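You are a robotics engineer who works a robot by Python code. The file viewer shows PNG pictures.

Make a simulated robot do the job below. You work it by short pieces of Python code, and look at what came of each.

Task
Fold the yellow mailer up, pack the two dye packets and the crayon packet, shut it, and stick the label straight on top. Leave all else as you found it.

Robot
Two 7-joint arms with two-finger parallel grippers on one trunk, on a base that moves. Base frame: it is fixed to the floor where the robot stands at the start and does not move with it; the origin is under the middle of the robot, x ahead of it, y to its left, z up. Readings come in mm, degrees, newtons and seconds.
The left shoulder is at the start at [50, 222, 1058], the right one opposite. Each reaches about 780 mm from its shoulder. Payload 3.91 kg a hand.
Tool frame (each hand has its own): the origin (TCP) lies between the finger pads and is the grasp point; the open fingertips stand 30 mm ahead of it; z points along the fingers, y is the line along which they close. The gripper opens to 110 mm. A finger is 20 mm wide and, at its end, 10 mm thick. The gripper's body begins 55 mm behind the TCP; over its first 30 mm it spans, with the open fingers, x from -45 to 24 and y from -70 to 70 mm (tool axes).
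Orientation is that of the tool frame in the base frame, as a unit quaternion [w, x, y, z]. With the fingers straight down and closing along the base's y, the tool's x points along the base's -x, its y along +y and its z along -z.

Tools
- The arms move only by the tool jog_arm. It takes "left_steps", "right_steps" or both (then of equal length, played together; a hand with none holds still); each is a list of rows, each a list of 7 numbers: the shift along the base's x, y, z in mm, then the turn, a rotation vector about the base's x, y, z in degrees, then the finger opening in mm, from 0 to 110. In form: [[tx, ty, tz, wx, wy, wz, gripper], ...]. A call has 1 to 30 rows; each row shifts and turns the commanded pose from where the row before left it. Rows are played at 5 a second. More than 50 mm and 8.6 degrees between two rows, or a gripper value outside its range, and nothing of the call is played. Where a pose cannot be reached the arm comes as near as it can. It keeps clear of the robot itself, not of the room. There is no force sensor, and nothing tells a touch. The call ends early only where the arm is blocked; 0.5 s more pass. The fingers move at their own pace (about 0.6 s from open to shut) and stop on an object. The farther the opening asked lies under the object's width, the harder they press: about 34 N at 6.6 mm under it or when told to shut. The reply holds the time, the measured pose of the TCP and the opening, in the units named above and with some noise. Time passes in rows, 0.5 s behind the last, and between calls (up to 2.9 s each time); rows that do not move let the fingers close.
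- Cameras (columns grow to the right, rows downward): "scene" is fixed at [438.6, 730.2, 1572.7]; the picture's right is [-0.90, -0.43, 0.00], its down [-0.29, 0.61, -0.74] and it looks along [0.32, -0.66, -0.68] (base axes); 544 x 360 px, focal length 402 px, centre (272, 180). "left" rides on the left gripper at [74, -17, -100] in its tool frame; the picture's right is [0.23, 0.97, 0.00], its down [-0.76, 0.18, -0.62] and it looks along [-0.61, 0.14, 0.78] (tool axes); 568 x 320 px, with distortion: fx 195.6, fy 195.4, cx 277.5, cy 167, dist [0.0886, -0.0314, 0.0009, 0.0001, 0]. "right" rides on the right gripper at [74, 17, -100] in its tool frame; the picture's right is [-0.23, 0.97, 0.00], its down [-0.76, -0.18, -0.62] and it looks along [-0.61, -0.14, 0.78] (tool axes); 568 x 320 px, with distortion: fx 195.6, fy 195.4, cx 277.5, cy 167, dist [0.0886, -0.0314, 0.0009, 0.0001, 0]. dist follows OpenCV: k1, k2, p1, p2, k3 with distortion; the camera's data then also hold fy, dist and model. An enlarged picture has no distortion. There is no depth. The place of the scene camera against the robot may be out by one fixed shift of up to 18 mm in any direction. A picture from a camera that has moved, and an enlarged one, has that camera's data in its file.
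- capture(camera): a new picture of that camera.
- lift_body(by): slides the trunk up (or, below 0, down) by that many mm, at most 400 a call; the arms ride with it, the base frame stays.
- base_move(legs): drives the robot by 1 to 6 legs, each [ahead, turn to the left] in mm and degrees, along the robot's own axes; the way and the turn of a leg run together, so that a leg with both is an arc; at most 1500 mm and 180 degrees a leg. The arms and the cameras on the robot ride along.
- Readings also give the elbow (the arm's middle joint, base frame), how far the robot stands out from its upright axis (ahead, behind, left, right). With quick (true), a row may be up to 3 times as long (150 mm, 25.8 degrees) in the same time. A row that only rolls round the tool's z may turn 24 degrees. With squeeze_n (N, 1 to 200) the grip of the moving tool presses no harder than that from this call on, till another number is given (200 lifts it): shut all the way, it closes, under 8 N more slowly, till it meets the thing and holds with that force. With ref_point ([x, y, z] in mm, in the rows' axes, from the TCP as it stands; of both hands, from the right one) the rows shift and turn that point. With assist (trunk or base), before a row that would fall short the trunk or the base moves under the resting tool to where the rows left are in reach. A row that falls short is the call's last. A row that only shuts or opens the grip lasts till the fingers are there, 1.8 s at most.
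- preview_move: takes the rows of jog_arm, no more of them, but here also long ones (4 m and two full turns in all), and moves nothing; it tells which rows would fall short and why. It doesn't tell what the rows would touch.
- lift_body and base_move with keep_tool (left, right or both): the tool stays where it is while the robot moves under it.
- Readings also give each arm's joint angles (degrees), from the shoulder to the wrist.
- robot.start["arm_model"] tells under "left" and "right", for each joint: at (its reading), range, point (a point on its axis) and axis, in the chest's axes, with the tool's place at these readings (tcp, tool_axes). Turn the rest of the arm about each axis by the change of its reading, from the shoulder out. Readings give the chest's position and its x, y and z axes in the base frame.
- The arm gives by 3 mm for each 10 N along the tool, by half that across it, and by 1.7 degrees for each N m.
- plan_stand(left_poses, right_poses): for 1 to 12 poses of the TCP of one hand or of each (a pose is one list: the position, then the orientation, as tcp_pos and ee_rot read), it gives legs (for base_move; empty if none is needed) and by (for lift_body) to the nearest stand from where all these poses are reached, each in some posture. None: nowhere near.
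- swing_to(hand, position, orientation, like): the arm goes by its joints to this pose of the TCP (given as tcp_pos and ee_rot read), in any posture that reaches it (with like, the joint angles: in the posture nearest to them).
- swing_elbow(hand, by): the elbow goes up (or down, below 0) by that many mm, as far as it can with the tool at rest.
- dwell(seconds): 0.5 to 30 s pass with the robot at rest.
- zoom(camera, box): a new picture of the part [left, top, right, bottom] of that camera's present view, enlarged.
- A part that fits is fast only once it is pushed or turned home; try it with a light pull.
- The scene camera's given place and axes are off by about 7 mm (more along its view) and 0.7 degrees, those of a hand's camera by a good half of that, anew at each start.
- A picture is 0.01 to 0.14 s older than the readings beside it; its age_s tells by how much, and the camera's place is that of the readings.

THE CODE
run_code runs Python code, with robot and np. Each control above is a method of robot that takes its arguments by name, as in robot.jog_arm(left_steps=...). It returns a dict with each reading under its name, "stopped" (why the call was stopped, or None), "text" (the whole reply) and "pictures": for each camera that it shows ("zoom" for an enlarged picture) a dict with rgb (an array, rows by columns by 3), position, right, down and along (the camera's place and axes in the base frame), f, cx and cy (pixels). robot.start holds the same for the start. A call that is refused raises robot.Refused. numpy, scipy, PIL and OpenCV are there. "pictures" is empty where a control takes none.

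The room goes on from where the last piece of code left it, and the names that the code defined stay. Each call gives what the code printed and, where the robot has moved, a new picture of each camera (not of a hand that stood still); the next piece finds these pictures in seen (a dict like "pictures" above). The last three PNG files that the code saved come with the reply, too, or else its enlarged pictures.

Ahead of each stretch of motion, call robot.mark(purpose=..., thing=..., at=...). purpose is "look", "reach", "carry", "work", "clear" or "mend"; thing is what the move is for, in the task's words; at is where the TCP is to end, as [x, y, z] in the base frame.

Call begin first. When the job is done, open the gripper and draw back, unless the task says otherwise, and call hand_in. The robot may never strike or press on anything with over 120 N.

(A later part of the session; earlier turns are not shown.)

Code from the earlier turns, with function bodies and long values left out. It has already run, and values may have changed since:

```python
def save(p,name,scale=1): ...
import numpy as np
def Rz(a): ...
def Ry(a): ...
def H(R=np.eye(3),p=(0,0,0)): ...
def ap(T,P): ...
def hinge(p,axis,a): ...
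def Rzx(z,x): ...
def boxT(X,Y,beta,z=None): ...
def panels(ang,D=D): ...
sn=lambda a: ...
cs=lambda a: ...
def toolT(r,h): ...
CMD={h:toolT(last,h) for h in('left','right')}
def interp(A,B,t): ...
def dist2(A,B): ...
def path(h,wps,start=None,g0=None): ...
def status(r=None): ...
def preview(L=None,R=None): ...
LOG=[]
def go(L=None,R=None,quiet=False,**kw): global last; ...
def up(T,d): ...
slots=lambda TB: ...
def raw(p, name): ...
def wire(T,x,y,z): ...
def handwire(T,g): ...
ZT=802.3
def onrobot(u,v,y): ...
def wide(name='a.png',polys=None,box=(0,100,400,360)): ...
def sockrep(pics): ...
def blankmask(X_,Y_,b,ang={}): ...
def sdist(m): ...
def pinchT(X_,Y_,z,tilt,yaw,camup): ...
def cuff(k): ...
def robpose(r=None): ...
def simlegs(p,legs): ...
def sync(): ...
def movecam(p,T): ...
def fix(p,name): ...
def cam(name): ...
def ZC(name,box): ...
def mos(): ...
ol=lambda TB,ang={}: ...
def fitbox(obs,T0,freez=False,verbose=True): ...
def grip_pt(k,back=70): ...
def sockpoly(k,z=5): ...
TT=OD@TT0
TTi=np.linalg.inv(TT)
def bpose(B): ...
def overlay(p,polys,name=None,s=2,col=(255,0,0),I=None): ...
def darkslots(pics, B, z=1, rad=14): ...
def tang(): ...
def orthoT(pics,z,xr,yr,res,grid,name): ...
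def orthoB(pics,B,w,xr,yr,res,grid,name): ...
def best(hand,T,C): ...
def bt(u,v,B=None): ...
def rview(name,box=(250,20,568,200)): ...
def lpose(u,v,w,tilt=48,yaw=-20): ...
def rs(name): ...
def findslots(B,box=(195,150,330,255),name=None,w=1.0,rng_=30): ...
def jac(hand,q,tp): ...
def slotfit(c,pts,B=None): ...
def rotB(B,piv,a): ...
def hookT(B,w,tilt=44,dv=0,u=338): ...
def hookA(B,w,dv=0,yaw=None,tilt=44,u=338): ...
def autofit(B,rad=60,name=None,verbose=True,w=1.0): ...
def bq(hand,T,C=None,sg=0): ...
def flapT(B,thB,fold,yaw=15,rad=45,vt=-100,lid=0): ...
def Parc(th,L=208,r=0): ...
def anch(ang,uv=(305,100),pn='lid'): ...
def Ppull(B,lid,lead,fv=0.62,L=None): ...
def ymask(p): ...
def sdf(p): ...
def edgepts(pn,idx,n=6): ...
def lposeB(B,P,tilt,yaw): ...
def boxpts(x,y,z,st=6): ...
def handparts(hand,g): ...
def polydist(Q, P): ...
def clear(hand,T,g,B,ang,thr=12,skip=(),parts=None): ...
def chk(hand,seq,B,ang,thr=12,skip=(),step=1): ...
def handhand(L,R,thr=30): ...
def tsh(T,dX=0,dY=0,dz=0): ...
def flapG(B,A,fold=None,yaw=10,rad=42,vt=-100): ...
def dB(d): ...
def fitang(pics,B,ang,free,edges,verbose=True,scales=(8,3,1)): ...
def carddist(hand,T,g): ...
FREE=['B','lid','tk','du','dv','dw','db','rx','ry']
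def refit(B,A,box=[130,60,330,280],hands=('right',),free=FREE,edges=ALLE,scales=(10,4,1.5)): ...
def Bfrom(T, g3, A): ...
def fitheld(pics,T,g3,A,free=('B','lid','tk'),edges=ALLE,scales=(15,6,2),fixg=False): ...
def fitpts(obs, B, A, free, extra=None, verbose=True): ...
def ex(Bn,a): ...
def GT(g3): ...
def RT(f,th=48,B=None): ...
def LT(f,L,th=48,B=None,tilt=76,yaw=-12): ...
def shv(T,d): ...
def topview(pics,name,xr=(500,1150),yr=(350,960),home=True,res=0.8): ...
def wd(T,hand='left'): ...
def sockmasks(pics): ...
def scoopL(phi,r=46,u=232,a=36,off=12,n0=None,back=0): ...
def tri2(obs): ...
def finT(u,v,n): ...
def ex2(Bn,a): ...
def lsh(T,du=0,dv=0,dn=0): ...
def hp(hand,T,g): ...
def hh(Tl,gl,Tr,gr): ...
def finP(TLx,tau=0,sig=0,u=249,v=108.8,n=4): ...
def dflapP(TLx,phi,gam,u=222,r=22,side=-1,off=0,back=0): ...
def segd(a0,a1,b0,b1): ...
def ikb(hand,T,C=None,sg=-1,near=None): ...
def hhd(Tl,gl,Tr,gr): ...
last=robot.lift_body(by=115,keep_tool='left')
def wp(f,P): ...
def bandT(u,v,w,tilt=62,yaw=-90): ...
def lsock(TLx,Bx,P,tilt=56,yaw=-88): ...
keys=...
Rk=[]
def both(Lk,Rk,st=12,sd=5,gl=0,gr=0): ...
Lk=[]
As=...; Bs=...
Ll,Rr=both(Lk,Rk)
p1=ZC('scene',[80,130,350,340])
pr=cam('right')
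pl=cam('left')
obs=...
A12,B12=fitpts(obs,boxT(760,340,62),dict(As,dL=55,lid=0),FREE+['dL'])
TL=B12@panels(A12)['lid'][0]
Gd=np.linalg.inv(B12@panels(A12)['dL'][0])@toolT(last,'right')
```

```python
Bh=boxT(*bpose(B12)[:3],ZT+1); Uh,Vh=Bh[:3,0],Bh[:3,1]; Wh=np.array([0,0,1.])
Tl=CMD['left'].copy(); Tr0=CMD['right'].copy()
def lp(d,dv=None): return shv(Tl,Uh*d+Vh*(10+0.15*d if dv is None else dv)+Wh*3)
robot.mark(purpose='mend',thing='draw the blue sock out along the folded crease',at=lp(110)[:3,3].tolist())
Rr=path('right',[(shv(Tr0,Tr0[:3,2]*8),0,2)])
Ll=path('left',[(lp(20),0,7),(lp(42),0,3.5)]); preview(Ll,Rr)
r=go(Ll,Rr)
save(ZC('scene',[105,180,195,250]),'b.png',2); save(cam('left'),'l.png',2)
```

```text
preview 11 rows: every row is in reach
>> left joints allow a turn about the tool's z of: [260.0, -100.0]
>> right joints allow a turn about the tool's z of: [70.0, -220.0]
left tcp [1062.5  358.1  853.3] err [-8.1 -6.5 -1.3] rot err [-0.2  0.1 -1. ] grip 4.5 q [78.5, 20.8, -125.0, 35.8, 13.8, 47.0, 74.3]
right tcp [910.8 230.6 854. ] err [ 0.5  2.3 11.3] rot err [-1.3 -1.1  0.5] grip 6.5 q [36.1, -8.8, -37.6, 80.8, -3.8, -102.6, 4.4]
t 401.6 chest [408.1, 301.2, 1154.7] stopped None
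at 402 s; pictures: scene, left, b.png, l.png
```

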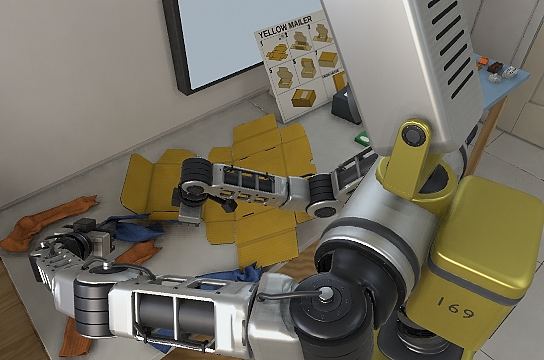

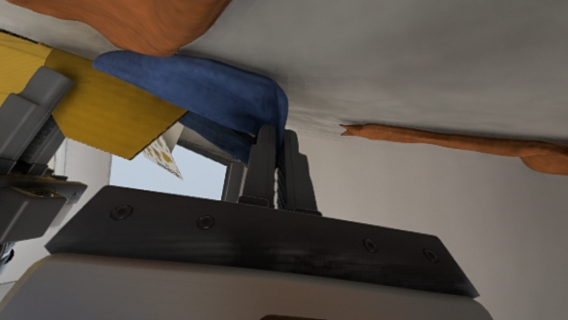

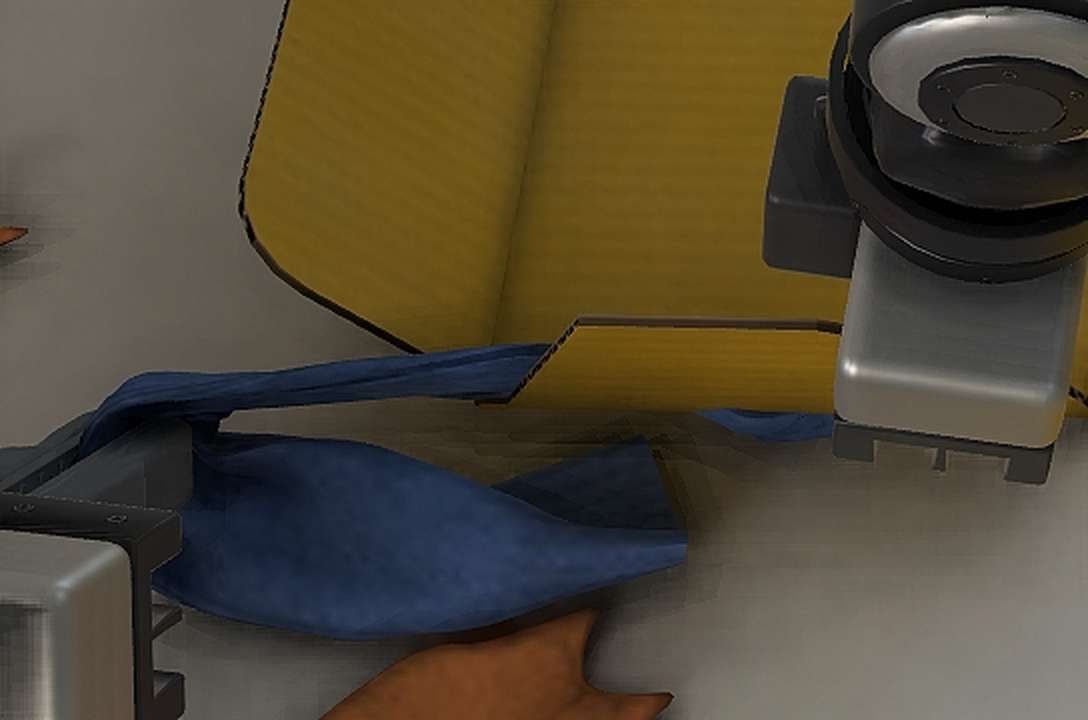

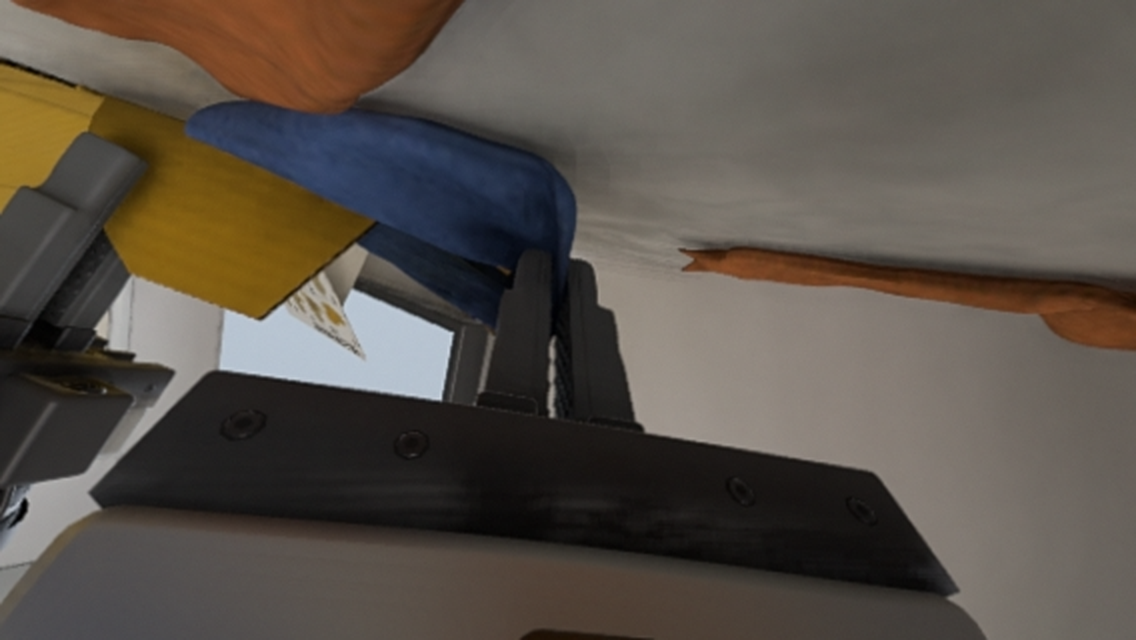

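```python
pa=ZC('scene',[105,180,195,250])
last=robot.dwell(seconds=5); status()
pb=ZC('scene',[105,180,195,250]); save(np.concatenate([pa['rgb'][140:300],pb['rgb'][140:300]]),'b.png',2); save(cam('left'),'l.png',2)
```

```text
left tcp [1064.   359.7  853. ] err [-6.6 -4.9 -1.6] rot err [-0.3  0.  -0.9] grip 4.3 q [78.5, 20.9, -125.0, 35.7, 13.8, 47.0, 74.4]
right tcp [911.2 230.3 854.1] err [ 0.9  2.  11.4] rot err [-1.2 -1.2  0.5] grip 6.5 q [36.1, -8.7, -37.5, 80.9, -3.8, -102.5, 4.4]
t 410.7 chest [408.1, 301.2, 1154.7] stopped None
at 411 s; pictures: scene, b.png, l.png
```

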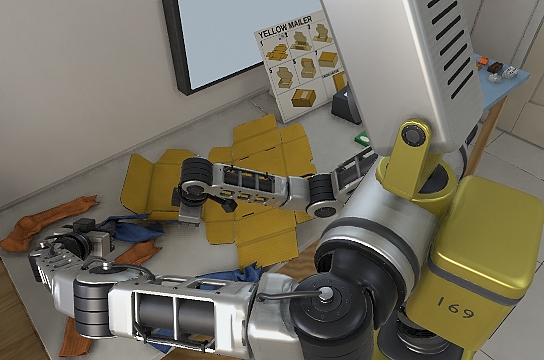

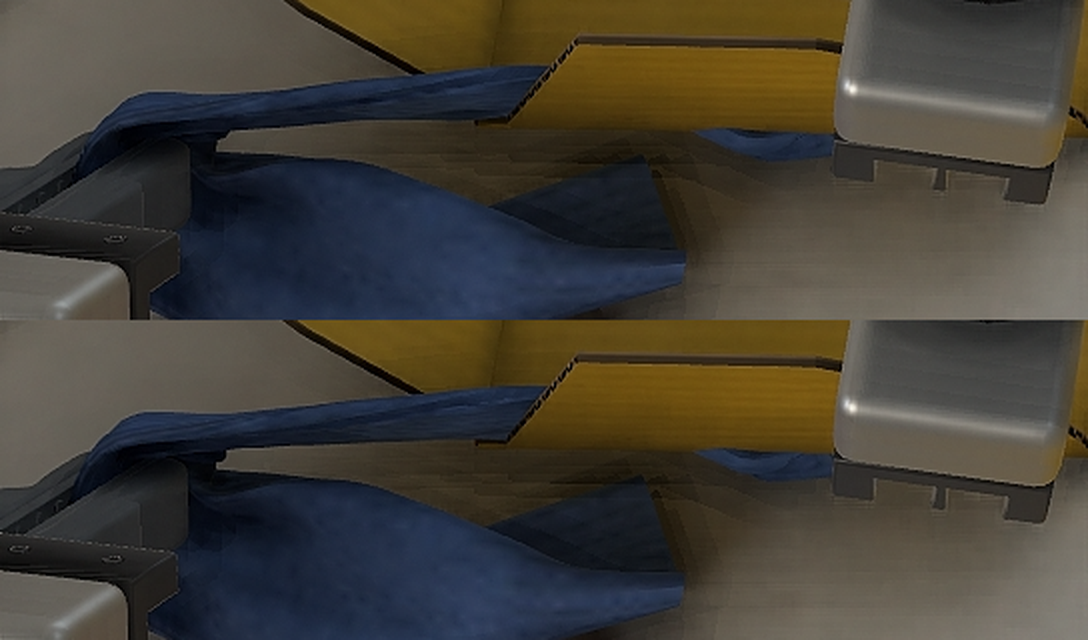

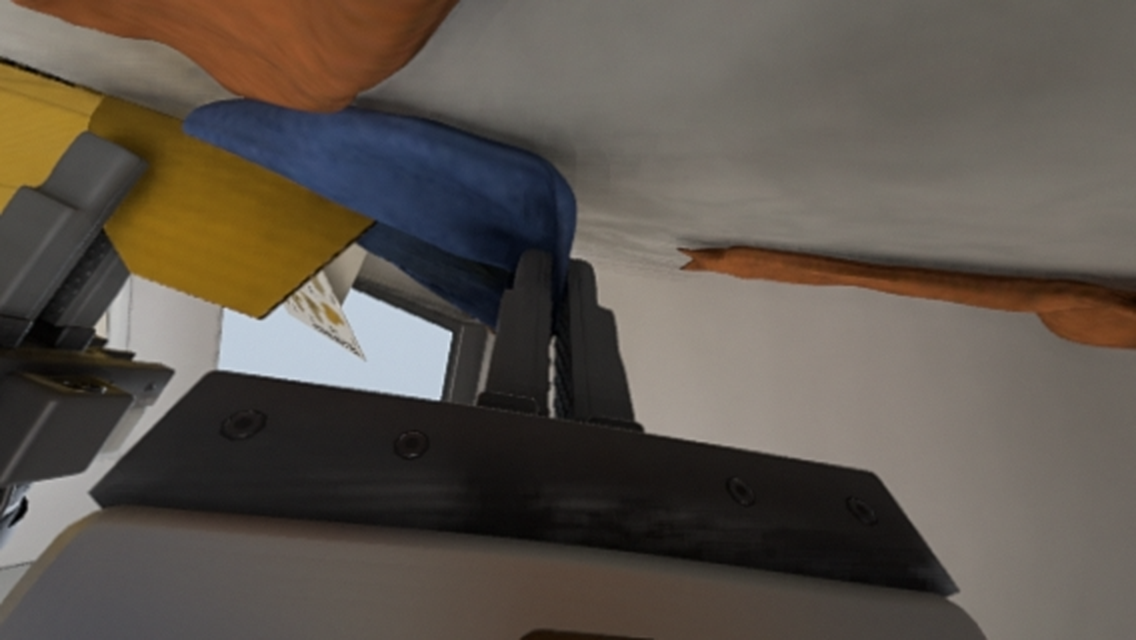

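```python
import time
ps=cam('scene'); save(ps,'s.png',2)
pl=cam('left'); save(pl,'l.png',2)
pr=cam('right'); save(pr,'r.png',2)
print(B12, A12)
```

```text
[[  0.8  -0.5   0.3 824.2]
 [  0.5   0.9   0.2  31.9]
 [ -0.4  -0.    0.9 829.4]
 [  0.    0.    0.    1. ]] {'B': 22.8, 'tk': 35.4, 'dL': 61.2, 'lid': 6.3}
at 416 s; pictures: s.png, l.png, r.png
```

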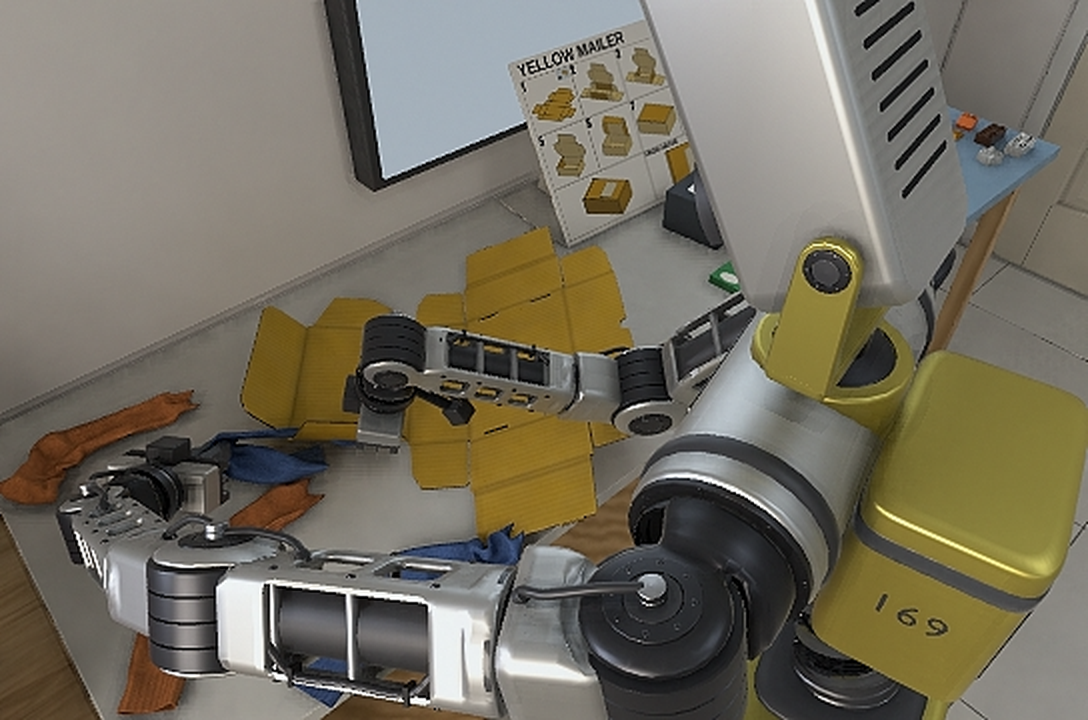

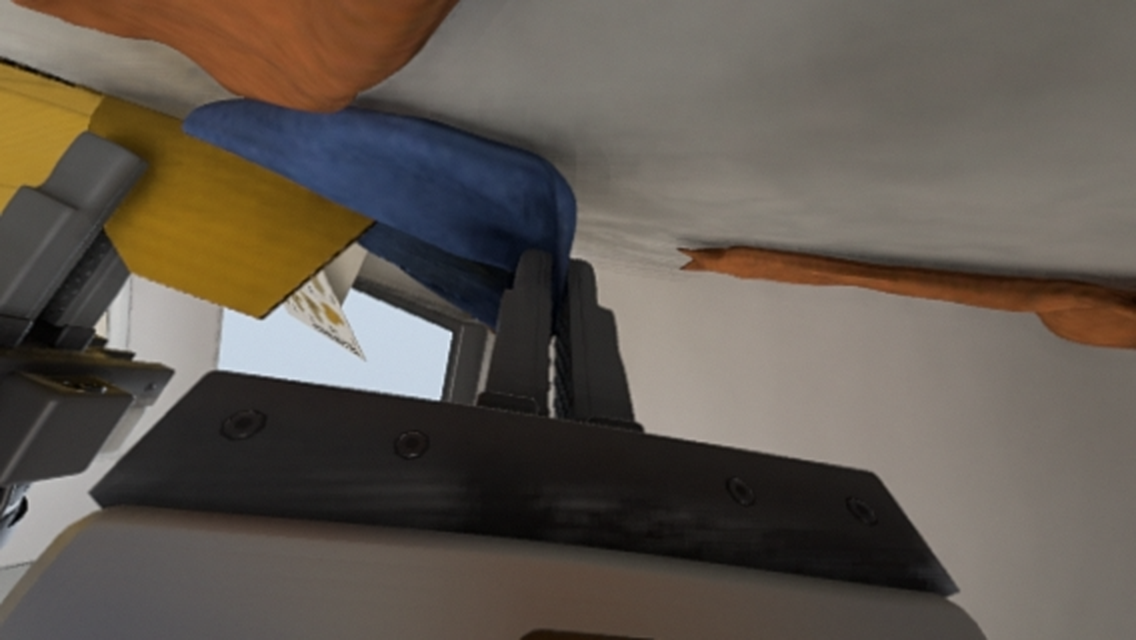

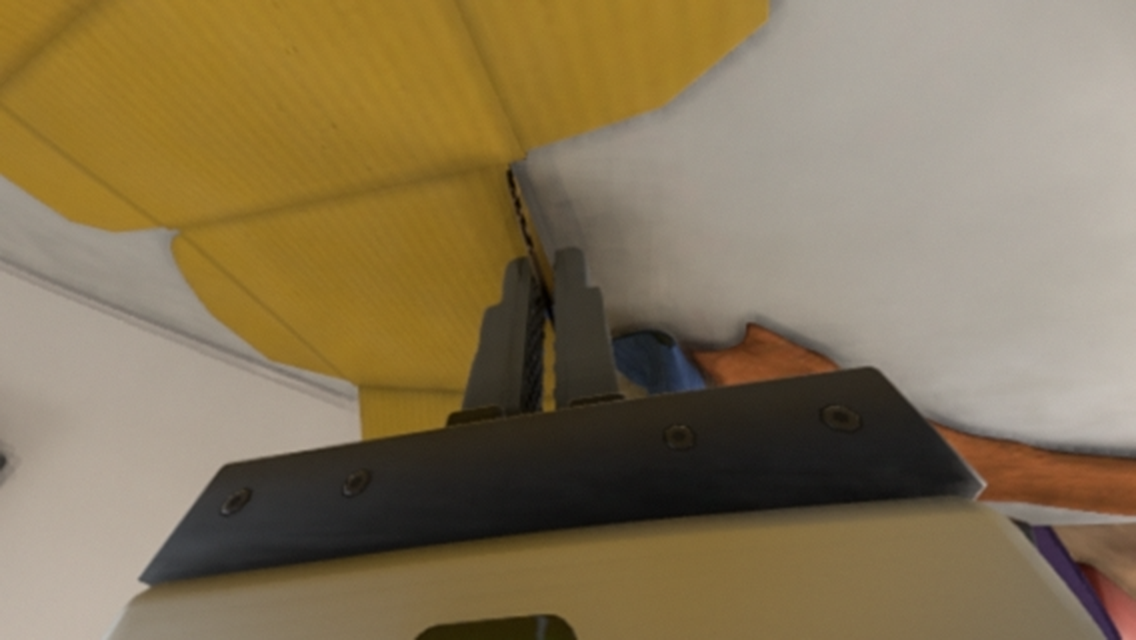

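```python
z=ZC('scene',[105,180,195,250]); save(z,'z.png',1)
status()
```

```text
left tcp [1064.   359.7  853. ] err [-6.6 -4.9 -1.6] rot err [-0.3  0.  -0.9] grip 4.3 q [78.5, 20.9, -125.0, 35.7, 13.8, 47.0, 74.4]
right tcp [911.2 230.3 854.1] err [ 0.9  2.  11.4] rot err [-1.2 -1.2  0.5] grip 6.5 q [36.1, -8.7, -37.5, 80.9, -3.8, -102.5, 4.4]
t 410.7 chest [408.1, 301.2, 1154.7] stopped None
at 418 s; pictures: z.png
```

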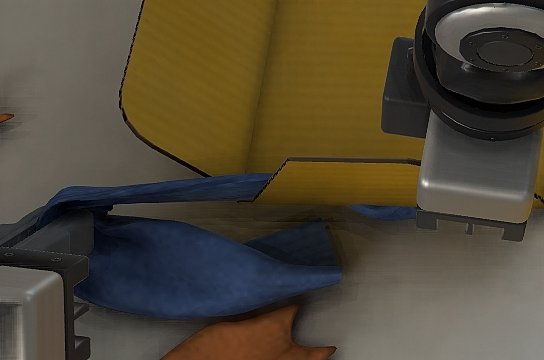

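```python
np.set_printoptions(precision=2,suppress=True)
print(np.linalg.inv(TL)@CMD['right']); print(np.linalg.inv(TL)@toolT(last,'right')); print(np.linalg.inv(TL)@CMD['left'])
def rock(T,deg,TLx=None):
    TLx=TL if TLx is None else TLx
    return TLx@hinge((0,108.5,0),(1,0,0),deg)@np.linalg.inv(TLx)@T
Trp=CMD['right'].copy()
dpush=Trp[:3,3]-Tr0[:3,3]; print(dpush)
def rk(deg,push=1.0):
    T=rock(Tr0,deg); T=T.copy(); T[:3,3]+=dpush*push; return T
for d in (-40,-30,-20,-10,0,10,20,30,40):
    T=rk(d); a=dict(A12); a['dL']+=d
    print(d, wd(T,'right'), clear('right',T,2,B12,a,15,skip=('dL',)), handhand([(CMD['left'],0)],[(T,0)]))
print(preview(None,path('right',[(rk(d),0,10,6) for d in (10,20,30,20,10,0,-10,-20,-30,0)])))
```

```text
[[ -0.99   0.12   0.08 186.9 ]
 [  0.09   0.95  -0.3  121.84]
 [ -0.11  -0.29  -0.95  37.38]
 [  0.     0.     0.     1.  ]]
[[ -0.99   0.11   0.09 190.14]
 [  0.08   0.94  -0.33 123.04]
 [ -0.12  -0.32  -0.94  48.43]
 [  0.     0.     0.     1.  ]]
[[  0.     0.97  -0.26 394.72]
 [  0.49  -0.22  -0.84 153.64]
 [ -0.87  -0.12  -0.47  22.85]
 [  0.     0.     0.     1.  ]]
[ 2.61 -1.24 -7.46]
hand-hand min 111 at row 0
-40 523.1993053120603 [('f+', 'lid', 14), ('f+', 'table', -6), ('f-', 'lid', 11), ('f-', 'table', 3), ('body', 'table', -14), ('hous', 'table', 11), ('cam', 'table', 13)] None
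hand-hand min 108 at row 0
-30 503.00923808252895 [('f+', 'lid', 13), ('f+', 'table', -3), ('f-', 'lid', 10), ('f-', 'table', 6), ('body', 'table', 8)] None
hand-hand min 106 at row 0
-20 487.6225050238187 [('f+', 'lid', 11), ('f+', 'table', 1), ('f-', 'lid', 9), ('f-', 'table', 8)] None
hand-hand min 106 at row 0
-10 477.98838142293624 [('f+', 'lid', 10), ('f+', 'table', 5), ('f-', 'lid', 9), ('f-', 'table', 10)] None
hand-hand min 106 at row 0
0 474.75521168313907 [('f+', 'lid', 10), ('f+', 'table', 8), ('f-', 'lid', 9), ('f-', 'table', 11)] None
hand-hand min 106 at row 0
10 478.1507690901828 [('f+', 'lid', 9), ('f+', 'table', 11), ('f-', 'lid', 9), ('f-', 'table', 12)] None
hand-hand min 109 at row 0
20 487.9359795745864 [('f+', 'lid', 10), ('f+', 'table', 13), ('f-', 'lid', 9), ('f-', 'table', 12)] None
hand-hand min 116 at row 0
30 503.45343572138944 [('f+', 'lid', 10), ('f+', 'table', 13), ('f-', 'lid', 7), ('f-', 'table', 10)] None
hand-hand min 127 at row 0
40 523.7482726105562 [('f+', 'lid', 9), ('f+', 'table', 13), ('f-', 'lid', 5), ('f-', 'table', 8)] None
preview 23 rows: every row is in reach
None
at 418 s; pictures: scene
```

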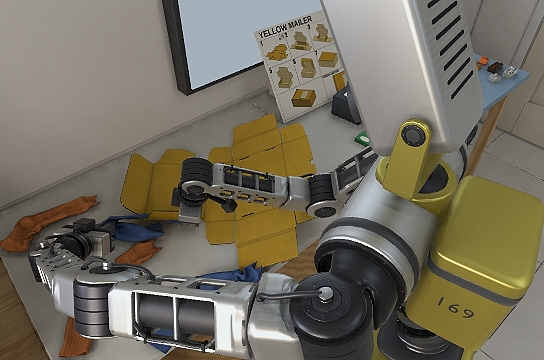

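```python
robot.mark(purpose='mend',thing='blue sock caught in the mailer',at=[float(x) for x in rk(0)[:3,3]])
r=go(None,path('right',[(rk(d),0,10,6) for d in (10,20,30)]))
z1=ZC('scene',[105,180,195,250]); save(z1,'z1.png',1)
r=go(None,path('right',[(rk(d),0,10,6) for d in (20,10,0,-10)]))
z2=ZC('scene',[105,180,195,250]); save(z2,'z2.png',1)
```

```text
>> right joints allow a turn about the tool's z of: [80.0, -180.0]
left tcp [1064.   359.8  852.8] err [-6.6  -4.8  -1.81] rot err [-0.25  0.01 -0.85] grip 4.3 q [78.5, 20.9, -125.0, 35.7, 13.8, 47.0, 74.4]
right tcp [924.3 212.1 857.7] err [ 1.27  4.86 13.05] rot err [-1.33 -1.53  1.2 ] grip 8.8 q [41.3, -8.0, -17.6, 71.0, 20.5, -104.1, -8.1]
t 419.4 chest [408.1, 301.3, 1154.7] stopped None
>> right joints allow a turn about the tool's z of: [50.0, -230.0]
left tcp [1065.4  359.8  854.3] err [-5.2  -4.8  -0.31] rot err [-0.34  0.07 -0.9 ] grip 4.3 q [78.5, 20.9, -125.0, 35.7, 13.8, 47.0, 74.4]
right tcp [909.5 238.5 849. ] err [2.78 3.55 9.69] rot err [-1.16 -1.4   0.84] grip 5.9 q [35.5, -9.2, -44.5, 79.8, -12.1, -101.5, 8.5]
t 421.6 chest [409.0, 302.9, 1153.9] stopped None
at 422 s; pictures: scene, right, z1.png, z2.png
```

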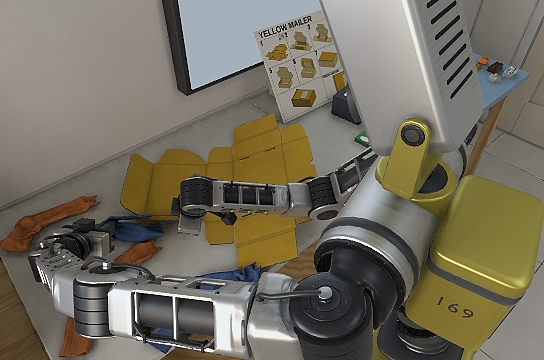

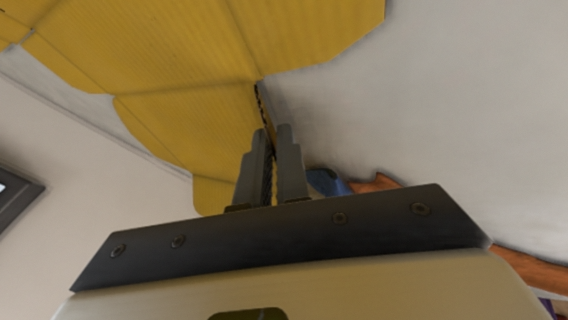

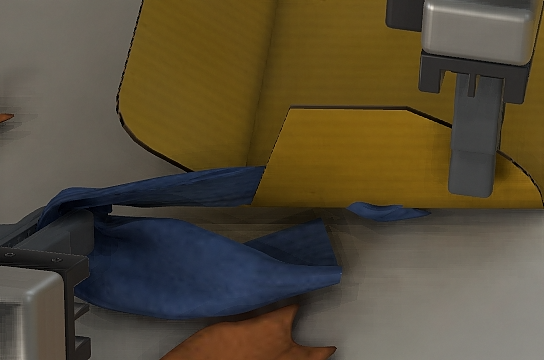

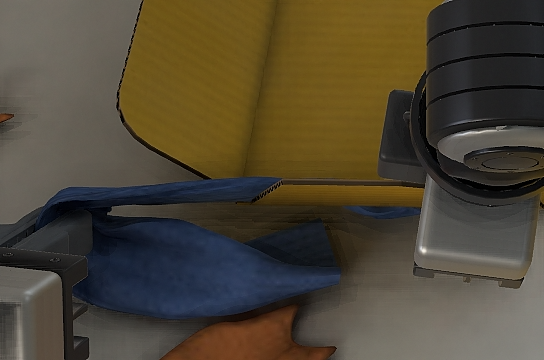

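```python
for i,r in enumerate(LOG):
    try:
        a=toolT(r,'left'); b=toolT(r,'right')
        A=TTi@a; Bq=TTi@b
        print(i,r['t'],'L',(A[:3,3]-[0,0,ZT]).round(0),A[:3,2].round(1),r['left_gripper_width'],' R',(Bq[:3,3]-[0,0,ZT]).round(0),Bq[:3,2].round(1),r['right_gripper_width'])
    except Exception as e: print(i,e)
```

```text
0 14.3 L [344. 740. 307.] [ 0.  0. -1.] 110.0  R [787. 387.  32.] [ 0.5  0.3 -0.8] 80.1
1 14.8 L [344. 740. 307.] [ 0.  0. -1.] 110.0  R [787. 387.  32.] [ 0.5  0.3 -0.8] 80.0
2 18.6 L [375. 493. 121.] [ 0.9 -0.5  0. ] 99.9  R [742. 272.  32.] [ 0.5  0.3 -0.8] 80.0
3 20.9 L [374. 493. 121.] [ 0.9 -0.5 -0. ] 99.9  R [738. 221.  32.] [ 0.5  0.3 -0.8] 79.7
4 22.4 L [375. 493. 121.] [ 0.9 -0.5 -0. ] 99.9  R [737. 218. 140.] [ 0.5  0.3 -0.8] 109.8
5 34.4 L [984. 788. 173.] [ 0.7  0.1 -0.7] 50.1  R [726. 355. 166.] [ 0.4  0.1 -0.9] 109.8
6 37.7 L [964. 789.  32.] [ 0.7  0.2 -0.7] 50.1  R [718. 352.  33.] [ 0.4  0.1 -0.9] 109.8
7 41.7 L [964. 789.  29.] [ 0.7  0.2 -0.7] 2.9  R [718. 352.  33.] [ 0.4  0.1 -0.9] 109.8
8 44.9 L [1008.  852.   35.] [ 0.6  0.3 -0.7] 2.9  R [718. 355.  33.] [ 0.4  0.1 -0.9] 109.4
9 52.1 L [917. 763. 129.] [ 0.8  0.1 -0.6] 2.9  R [821. 443.  82.] [ 0.5  0.5 -0.7] 0.2
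10 71.7 L [899. 705. 190.] [ 0.8  0.1 -0.5] 2.9  R [956. 628.  30.] [ 0.5  0.5 -0.7] 0.2
11 76.7 L [898. 691. 240.] [ 0.8  0.1 -0.5] 2.8  R [958. 629.  38.] [ 0.6  0.5 -0.7] 0.2
12 80.7 L [900. 703. 175.] [ 0.8  0.1 -0.5] 2.8  R [956. 628.  32.] [ 0.6  0.5 -0.7] 0.2
13 84.7 L [757. 824.  67.] [ 0.7 -0.3 -0.7] 2.8  R [956. 629.  29.] [ 0.6  0.5 -0.7] 0.2
14 87.2 L [735. 843.  65.] [ 0.7 -0.3 -0.7] 2.8  R [958. 630.  30.] [ 0.6  0.5 -0.7] 0.2
15 90.0 L [675. 885.  60.] [ 0.7 -0.3 -0.7] 2.8  R [957. 630.  28.] [ 0.6  0.5 -0.7] 0.2
16 93.7 L [830. 724. 190.] [ 0.8 -0.  -0.6] 2.8  R [880. 666.  31.] [ 0.5  0.5 -0.7] 0.2
17 98.1 L [827. 729. 271.] [ 0.9  0.  -0.5] 2.8  R [881. 666.  37.] [ 0.5  0.5 -0.7] 0.2
18 101.0 L [831. 736. 208.] [ 0.8  0.  -0.5] 2.8  R [830. 696.  34.] [ 0.5  0.5 -0.7] 0.2
19 104.3 L [834. 732. 285.] [ 0.9  0.  -0.5] 2.8  R [830. 697.  40.] [ 0.5  0.5 -0.7] 0.2
20 111.2 L [867. 962.  67.] [ 0.8  0.1 -0.6] 2.8  R [834. 672.  32.] [ 0.5  0.5 -0.7] 0.2
21 118.6 L [740. 876.  87.] [ 0.7 -0.2 -0.7] 2.4  R [882. 720.  31.] [ 0.6  0.4 -0.7] 109.4
22 122.8 L [721. 892.  76.] [ 0.7 -0.2 -0.7] 2.4  R [890. 728.  29.] [ 0.6  0.4 -0.7] 109.4
23 126.3 L [687. 947.  68.] [ 0.7 -0.2 -0.7] 2.9  R [888. 732.  29.] [ 0.6  0.5 -0.7] 110.0
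24 128.4 L [672. 969.  67.] [ 0.7 -0.2 -0.7] 2.9  R [883. 739.  29.] [ 0.6  0.5 -0.7] 110.1
25 132.9 L [752. 863. 115.] [ 0.8 -0.1 -0.6] 2.6  R [869. 700.  75.] [ 0.6  0.5 -0.7] 109.6
26 151.5 L [835. 742. 161.] [ 0.7 -0.3 -0.6] 2.6  R [836. 515.  34.] [ 0.5  0.1 -0.9] 99.2
27 173.1 L [727. 724. 310.] [ 0.7 -0.5 -0.5] 2.6  R [664. 458.  33.] [ 0.4  0.1 -0.9] 99.6
28 183.3 L [565. 688. 352.] [ 0.5 -0.8 -0.3] 2.6  R [664. 458.  33.] [ 0.4  0.1 -0.9] 99.6
29 185.6 L [649. 759. 299.] [ 0.5 -0.8 -0.3] 2.6  R [664. 458.  33.] [ 0.4  0.1 -0.9] 99.6
30 188.5 L [803. 787. 273.] [ 0.8 -0.5 -0.3] 2.6  R [664. 458.  33.] [ 0.4  0.1 -0.9] 99.6
31 195.0 L [921. 819. 144.] [ 0.9 -0.2 -0.3] 2.4  R [664. 458.  33.] [ 0.4  0.1 -0.9] 99.6
32 197.7 L [927. 849. 132.] [ 0.9 -0.2 -0.3] 2.6  R [664. 458.  33.] [ 0.4  0.1 -0.9] 99.6
33 200.0 L [931. 861. 130.] [ 0.9 -0.2 -0.3] 2.6  R [664. 458.  33.] [ 0.4  0.1 -0.9] 99.6
34 205.7 L [933. 875. 128.] [ 0.9 -0.2 -0.3] 2.6  R [665. 460.  33.] [ 0.4  0.1 -0.9] 99.4
35 212.7 L [881. 571. 385.] [ 0.9 -0.3 -0.2] 2.6  R [663. 466.  33.] [ 0.4 -0.1 -0.9] 99.4
36 221.3 L [881. 572. 385.] [ 0.9 -0.3 -0.2] 2.6  R [778. 202. 235.] [-0.2  0.9 -0.4] 69.8
37 223.8 L [807. 541. 395.] [ 0.9 -0.3 -0.2] 2.6  R [778. 202. 235.] [-0.2  0.9 -0.4] 69.8
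38 229.9 L [838. 455. 386.] [ 0.9 -0.3 -0.2] 2.6  R [778. 202. 235.] [-0.2  0.9 -0.4] 69.8
39 242.2 L [837. 455. 386.] [ 0.9 -0.3 -0.2] 2.6  R [913. 282. 210.] [-0.1  1.   0. ] 69.8
40 246.3 L [837. 455. 386.] [ 0.9 -0.3 -0.2] 2.6  R [897. 333. 214.] [-0.1  1.  -0. ] 2.4
41 254.9 L [900. 710. 134.] [ 0.9 -0.2 -0.2] 2.6  R [855. 335. 204.] [ 0.1  1.  -0.1] 2.5
42 257.7 L [904. 727. 130.] [ 0.9 -0.2 -0.2] 3.0  R [855. 338. 202.] [ 0.1  1.  -0.1] 2.5
43 260.2 L [904. 727. 131.] [ 0.9 -0.2 -0.2] 2.5  R [852. 298. 203.] [ 0.1  1.  -0.1] 5.4
44 265.7 L [906. 733. 129.] [ 0.9 -0.2 -0.2] 2.6  R [853. 278. 207.] [ 0.1  1.  -0.1] 5.2
45 266.2 L [906. 732. 128.] [ 0.9 -0.2 -0.2] 2.6  R [852. 278. 205.] [ 0.1  1.  -0.1] 2.1
46 268.9 L [983. 645. 273.] [ 1.  -0.  -0.2] 2.6  R [852. 279. 205.] [ 0.1  1.  -0.1] 1.9
47 276.5 L [971. 869.  58.] [ 0.9  0.3 -0.5] 2.6  R [852. 279. 205.] [ 0.1  1.  -0.1] 1.9
48 280.3 L [975. 865.  62.] [ 0.9  0.3 -0.4] 2.6  R [852. 279. 205.] [ 0.1  1.  -0.1] 1.9
49 283.2 L [838. 750. 163.] [ 0.9 -0.2 -0.4] 0.4  R [852. 279. 205.] [ 0.1  1.  -0.1] 1.9
50 300.1 L [797. 469. 139.] [ 0.4 -0.8 -0.3] 0.0  R [852. 274. 204.] [ 0.1  1.  -0.1] 2.0
51 306.5 L [788. 560. 165.] [ 0.4 -0.8 -0.3] 69.8  R [853. 279. 205.] [ 0.1  1.  -0.1] 2.1
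52 315.1 L [823. 472. 146.] [ 0.7 -0.  -0.7] 3.7  R [853. 279. 205.] [ 0.1  1.  -0.1] 2.1
53 320.7 L [807. 477. 165.] [ 0.7 -0.  -0.7] 3.7  R [851. 281. 208.] [ 0.1  1.  -0.1] 2.1
54 329.2 L [832. 478. 175.] [ 0.7 -0.  -0.7] 3.8  R [857. 277. 209.] [ 0.1  1.  -0. ] 2.6
55 331.7 L [816. 478. 163.] [ 0.7 -0.  -0.7] 3.9  R [853. 280. 206.] [ 0.1  1.  -0.1] 2.0
56 333.3 L [816. 478. 164.] [ 0.7 -0.  -0.7] 3.7  R [852. 280. 205.] [ 0.1  1.  -0.1] 100.4
57 341.7 L [816. 478. 164.] [ 0.7 -0.  -0.7] 3.7  R [703. 188. 157.] [ 0.4  0.1 -0.9] 46.3
58 351.7 L [759. 566. 118.] [ 0.1  0.5 -0.8] 4.2  R [701. 188. 271.] [ 0.4  0.1 -0.9] 46.3
59 361.9 L [759. 568. 120.] [ 0.2  0.5 -0.8] 4.2  R [644. 581.  95.] [ 1.   0.  -0.3] 57.5
60 367.8 L [759. 568. 120.] [ 0.1  0.5 -0.8] 3.8  R [700. 570.  89.] [ 1.   0.  -0.3] 6.7
61 371.4 L [767. 579. 129.] [ 0.1  0.5 -0.8] 3.8  R [704. 572.  92.] [ 1.   0.  -0.3] 6.6
62 376.4 L [701. 756. 176.] [ 0.6 -0.5 -0.6] 63.7  R [701. 570.  90.] [ 1.   0.  -0.3] 5.8
63 380.9 L [695. 696. 124.] [ 0.8 -0.4 -0.5] 55.6  R [701. 570.  90.] [ 1.   0.  -0.3] 5.8
64 391.4 L [754. 669.  86.] [ 0.7 -0.6 -0.5] 3.5  R [701. 570.  90.] [ 1.   0.  -0.3] 6.8
65 395.3 L [840. 696.  50.] [ 0.6 -0.7 -0.5] 3.5  R [752. 556.  52.] [ 0.4 -0.  -0.9] 6.5
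66 401.6 L [847. 733.  52.] [ 0.6 -0.7 -0.5] 4.5  R [755. 557.  53.] [ 0.4 -0.  -0.9] 6.5
67 419.4 L [848. 735.  51.] [ 0.6 -0.7 -0.5] 4.3  R [775. 545.  56.] [-0.   0.3 -1. ] 8.8
68 421.6 L [849. 735.  53.] [ 0.6 -0.7 -0.5] 4.3  R [751. 564.  48.] [ 0.5 -0.1 -0.8] 5.9
at 422 s; pictures: none, as the robot has not moved
```

```python
z=ZC('scene',[155,208,185,230]); print(z['rgb'].shape); save(z,'z1.png',2)
z2=ZC('left',[20,20,200,140]); save(z2,'z2.png',2)
z3=ZC('right',[230,60,380,220]); save(z3,'z3.png',2)
```

```text
(360, 544, 3)
at 426 s; pictures: z1.png, z2.png, z3.png
```

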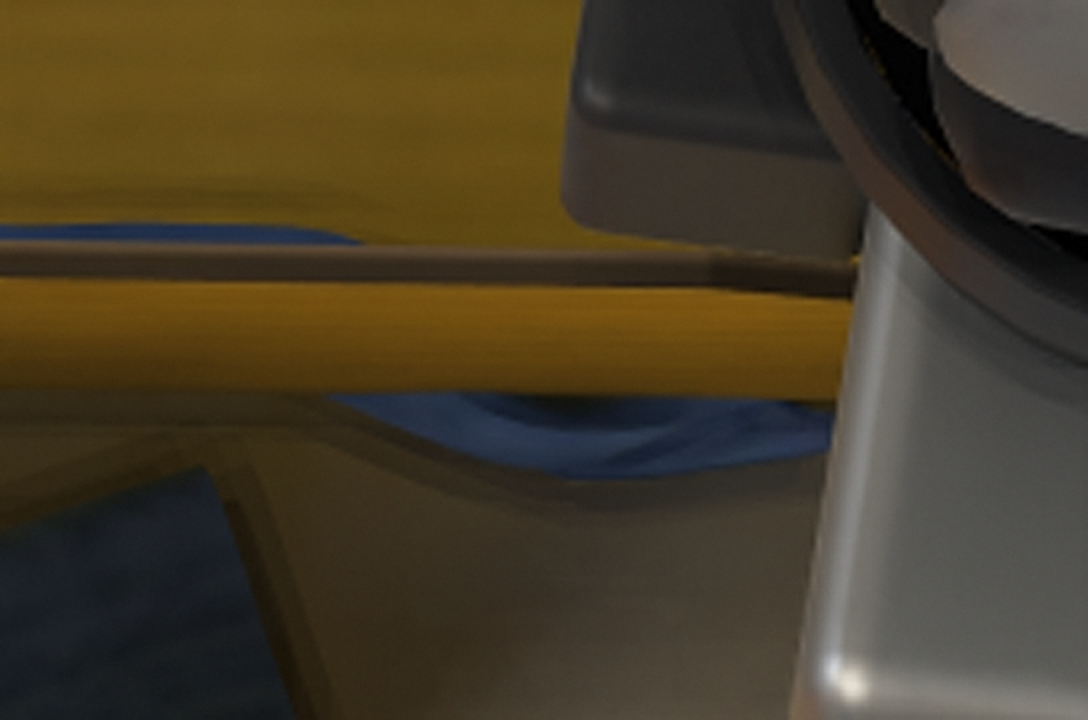

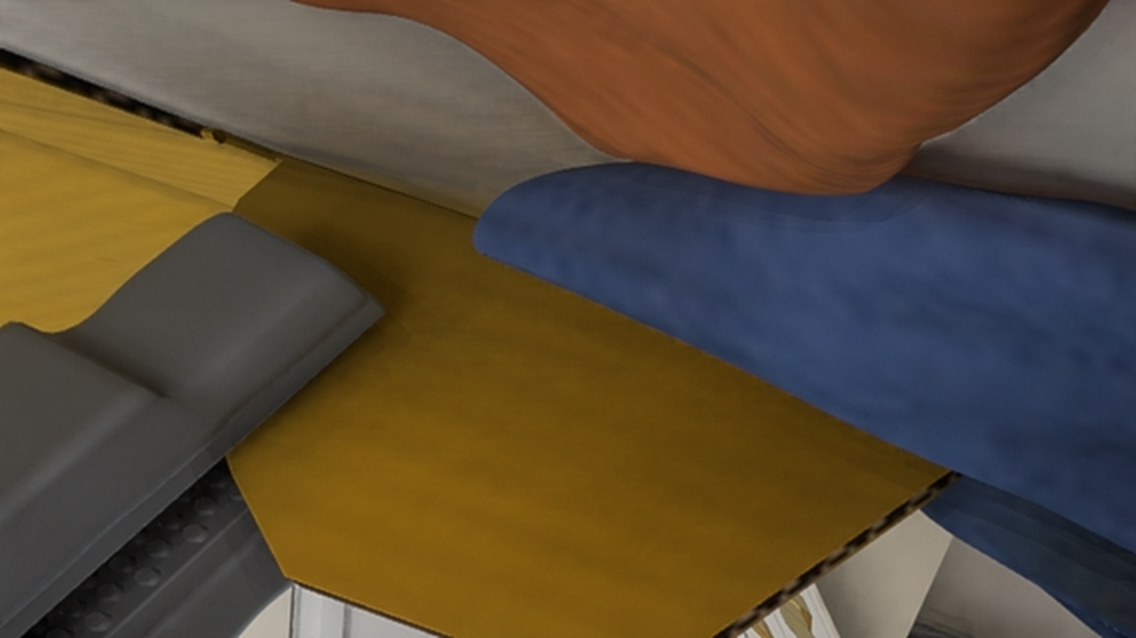

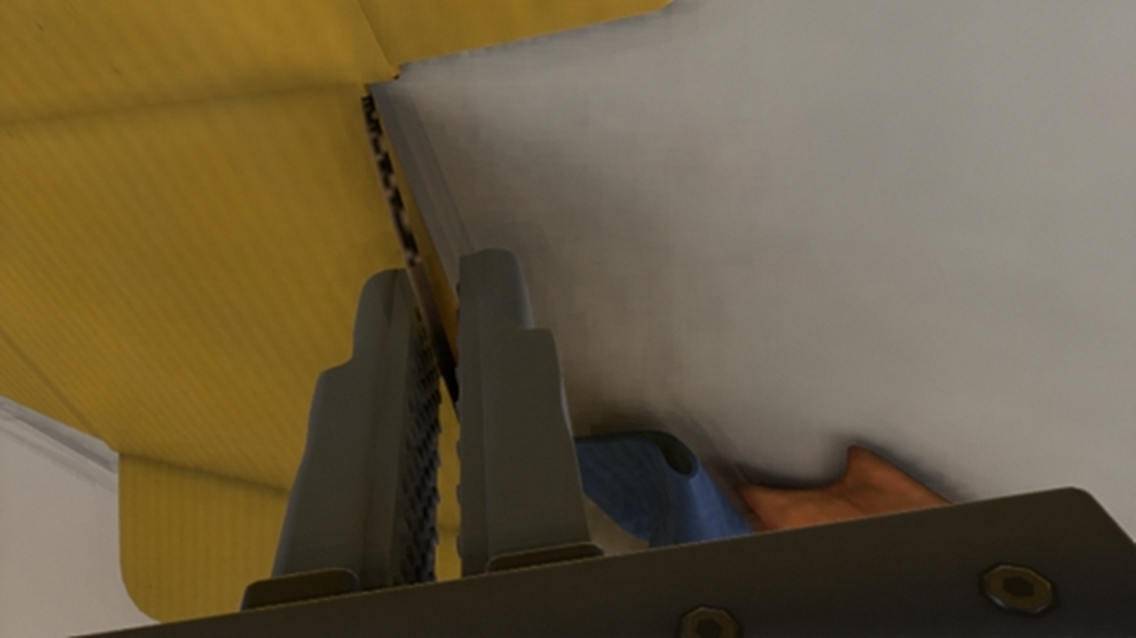

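```python
Tl1=CMD['left'].copy()
Ta=shv(Tl1,Uh*1-Vh*9+Wh*32)
robot.mark(purpose='mend',thing='blue sock caught in the mailer',at=[float(x) for x in Ta[:3,3]])
L,R=both([Ta],[rk(8)],st=8,sd=4)
r=go(L,R)
z1=ZC('scene',[105,180,195,250]); save(z1,'z1.png',1)
print(np.linalg.inv(TL)@toolT(last,'left'))
```

```text
>> left joints allow a turn about the tool's z of: [270.0, -100.0]
>> right joints allow a turn about the tool's z of: [70.0, -210.0]
left tcp [1068.7  353.2  883.9] err [-7.46 -4.26 -2.71] rot err [ 0.1   0.31 -1.09] grip 2.8 q [83.1, 21.9, -126.0, 40.0, 12.3, 45.5, 77.9]
right tcp [918.  229.2 855.7] err [ 4.51  6.48 11.21] rot err [-0.92 -2.34  1.3 ] grip 8.4 q [36.8, -8.4, -32.1, 80.3, 2.8, -101.4, 0.7]
t 427.9 chest [409.1, 302.8, 1154.0] stopped None
[[  0.01   0.96  -0.28 390.9 ]
 [  0.49  -0.24  -0.84 144.82]
 [ -0.87  -0.13  -0.48  52.84]
 [  0.     0.     0.     1.  ]]
at 428 s; pictures: scene, right, left, z1.png
```

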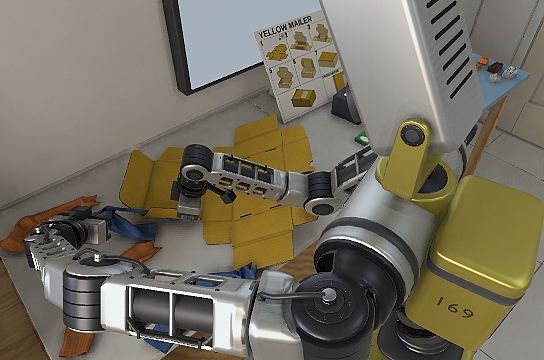

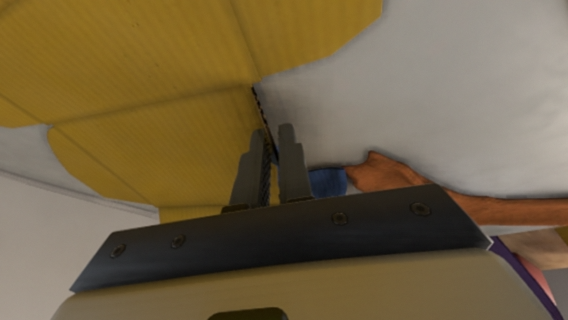

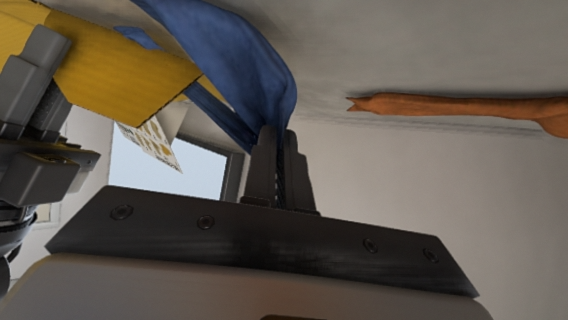

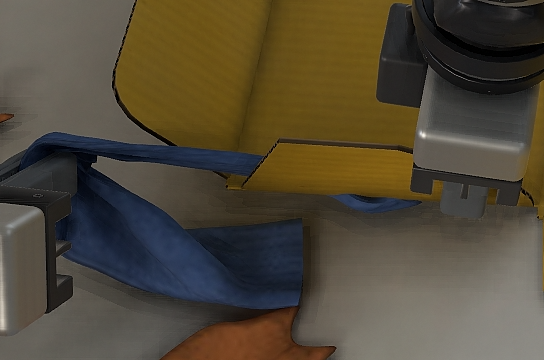

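```python
z2=ZC('left',[85,0,195,70]); save(z2,'z2.png',2)
z=ZC('scene',[153,207,183,229]); save(z,'z1.png',2)
r=robot.dwell(seconds=0.5); last=r; status()
```

```text
left tcp [1068.7  353.2  884.1] err [-7.46 -4.26 -2.51] rot err [-0.13  0.16 -1.13] grip 2.8 q [83.1, 21.9, -126.0, 40.0, 12.3, 45.5, 77.9]
right tcp [917.9 229.2 855.6] err [ 4.41  6.48 11.11] rot err [-0.92 -2.34  1.3 ] grip 8.4 q [36.8, -8.4, -32.1, 80.3, 2.8, -101.4, 0.7]
t 429.0 chest [409.0, 302.8, 1154.0] stopped None
at 429 s; pictures: scene, z2.png, z1.png
```

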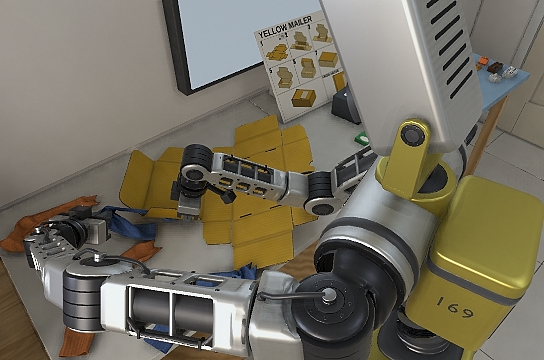

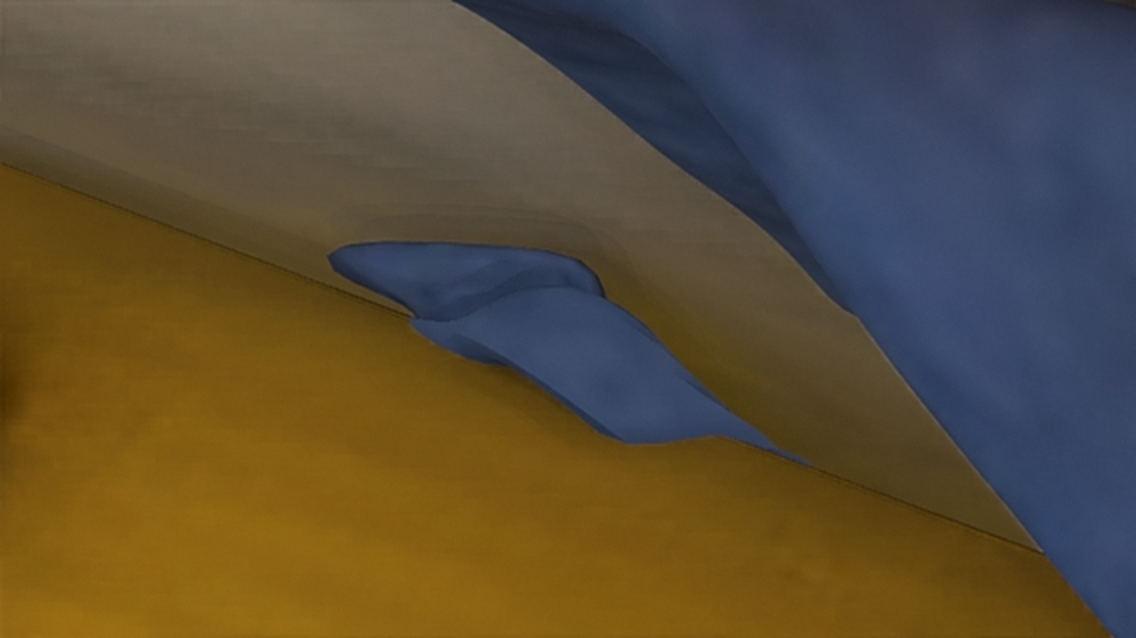

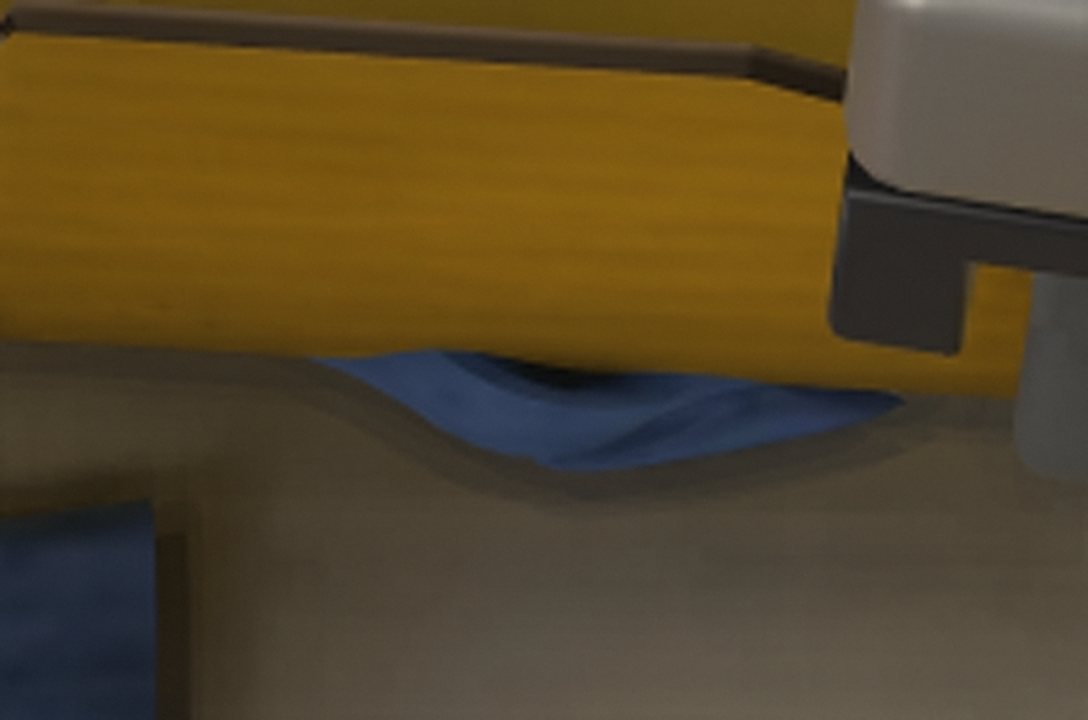

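```python
Wh=np.cross(Uh,Vh); print(Uh,Vh,Wh)
BhT=TTi@Bh; print(BhT)
# level frame Lv: origin at crease anchor on table
anc=ap(TL,(240,108.5,0)); anc[2]=ap(TT,(0,0,ZT))[2]
Lv=H(np.stack([Uh,Vh,Wh],1),anc); print('anchor T',ap(TTi,anc))
Lvi=np.linalg.inv(Lv)
Tlc=toolT(last,'left'); tip=ap(Lvi@Tlc,(0,0,20)); print('left grip pt',tip, np.linalg.norm(tip))
R_l0=(Lvi@CMD['left'])[:3,:3]; e0=np.degrees(np.arctan2(tip[2],tip[0])); print(e0)
def lpull(e,rad,dv=0,Lx=None,rot=None):
    Lx=Lv if Lx is None else Lx
    R=Ry(-((e if rot is None else rot)-e0))@R_l0
    p=np.array([rad*cs(e),dv,rad*sn(e)])
    return Lx@H(R,p-R@np.array([0,0,20.]))
def rfork(du,dv,h,tilt=45,Lx=None,yaw=0):
    Lx=Lv if Lx is None else Lx
    R=Rz(yaw)@Rzx(np.array([sn(tilt),0,-cs(tilt)]),np.array([-cs(tilt),0,-sn(tilt)]))
    return Lx@H(R,np.array([du,dv,h])-R@np.array([10,0,30.]))
print(Ry(10))
for e in (15,45,70,90,105):
    T=lpull(e,150); print(e,wd(T,'left'),(Lvi@T)[:3].round(2).tolist()); handhand([(T,0)],[(rfork(0,0,3),36)])
print(wd(rfork(0,0,3),'right'), clear('right',rfork(0,0,3),36,B12,dict(A12,dL=0),25))
```

```text
[0.85 0.52 0.  ] [-0.52  0.85  0.  ] [ 0. -0.  1.]
[[  0.59  -0.81   0.   750.82]
 [  0.81   0.59   0.   340.39]
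 [  0.     0.     1.   803.3 ]
 [  0.     0.     0.     1.  ]]
anchor T [800.55 593.27 802.3 ]
left grip pt [138.67  20.01  72.8 ] 157.89353936273616
27.699998082703623
[[ 0.98  0.    0.17]
 [ 0.    1.    0.  ]
 [-0.17  0.    0.98]]
15 606.9426790286345 [[-0.08, 0.95, -0.3, 150.86], [0.49, -0.22, -0.84, 16.88], [-0.87, -0.21, -0.45, 47.73]]
hand-hand min 116 at row 0
45 507.17580230004756 [[0.36, 0.93, -0.04, 106.79], [0.49, -0.22, -0.84, 16.88], [-0.79, 0.29, -0.53, 116.76]]
hand-hand min 69 at row 0
70 427.23665684719214 [[0.67, 0.72, 0.19, 47.43], [0.49, -0.22, -0.84, 16.88], [-0.57, 0.66, -0.5, 150.95]]
hand-hand min 24 at row 0
90 380.6770983787789 [[0.82, 0.45, 0.35, -7.06], [0.49, -0.22, -0.84, 16.88], [-0.3, 0.86, -0.4, 158.07]]
hand-hand min 2 at row 0
105 364.4429657253946 [[0.87, 0.21, 0.45, -47.73], [0.49, -0.22, -0.84, 16.88], [-0.08, 0.95, -0.3, 150.86]]
hand-hand min 2 at row 0
457.734914025745 [('f+', 'lid', 18), ('f+', 'dL', 0), ('f+', 'table', 3), ('f-', 'lid', 0), ('f-', 'dL', 18), ('f-', 'table', 3)]
at 429 s; pictures: none, as the robot has not moved
```

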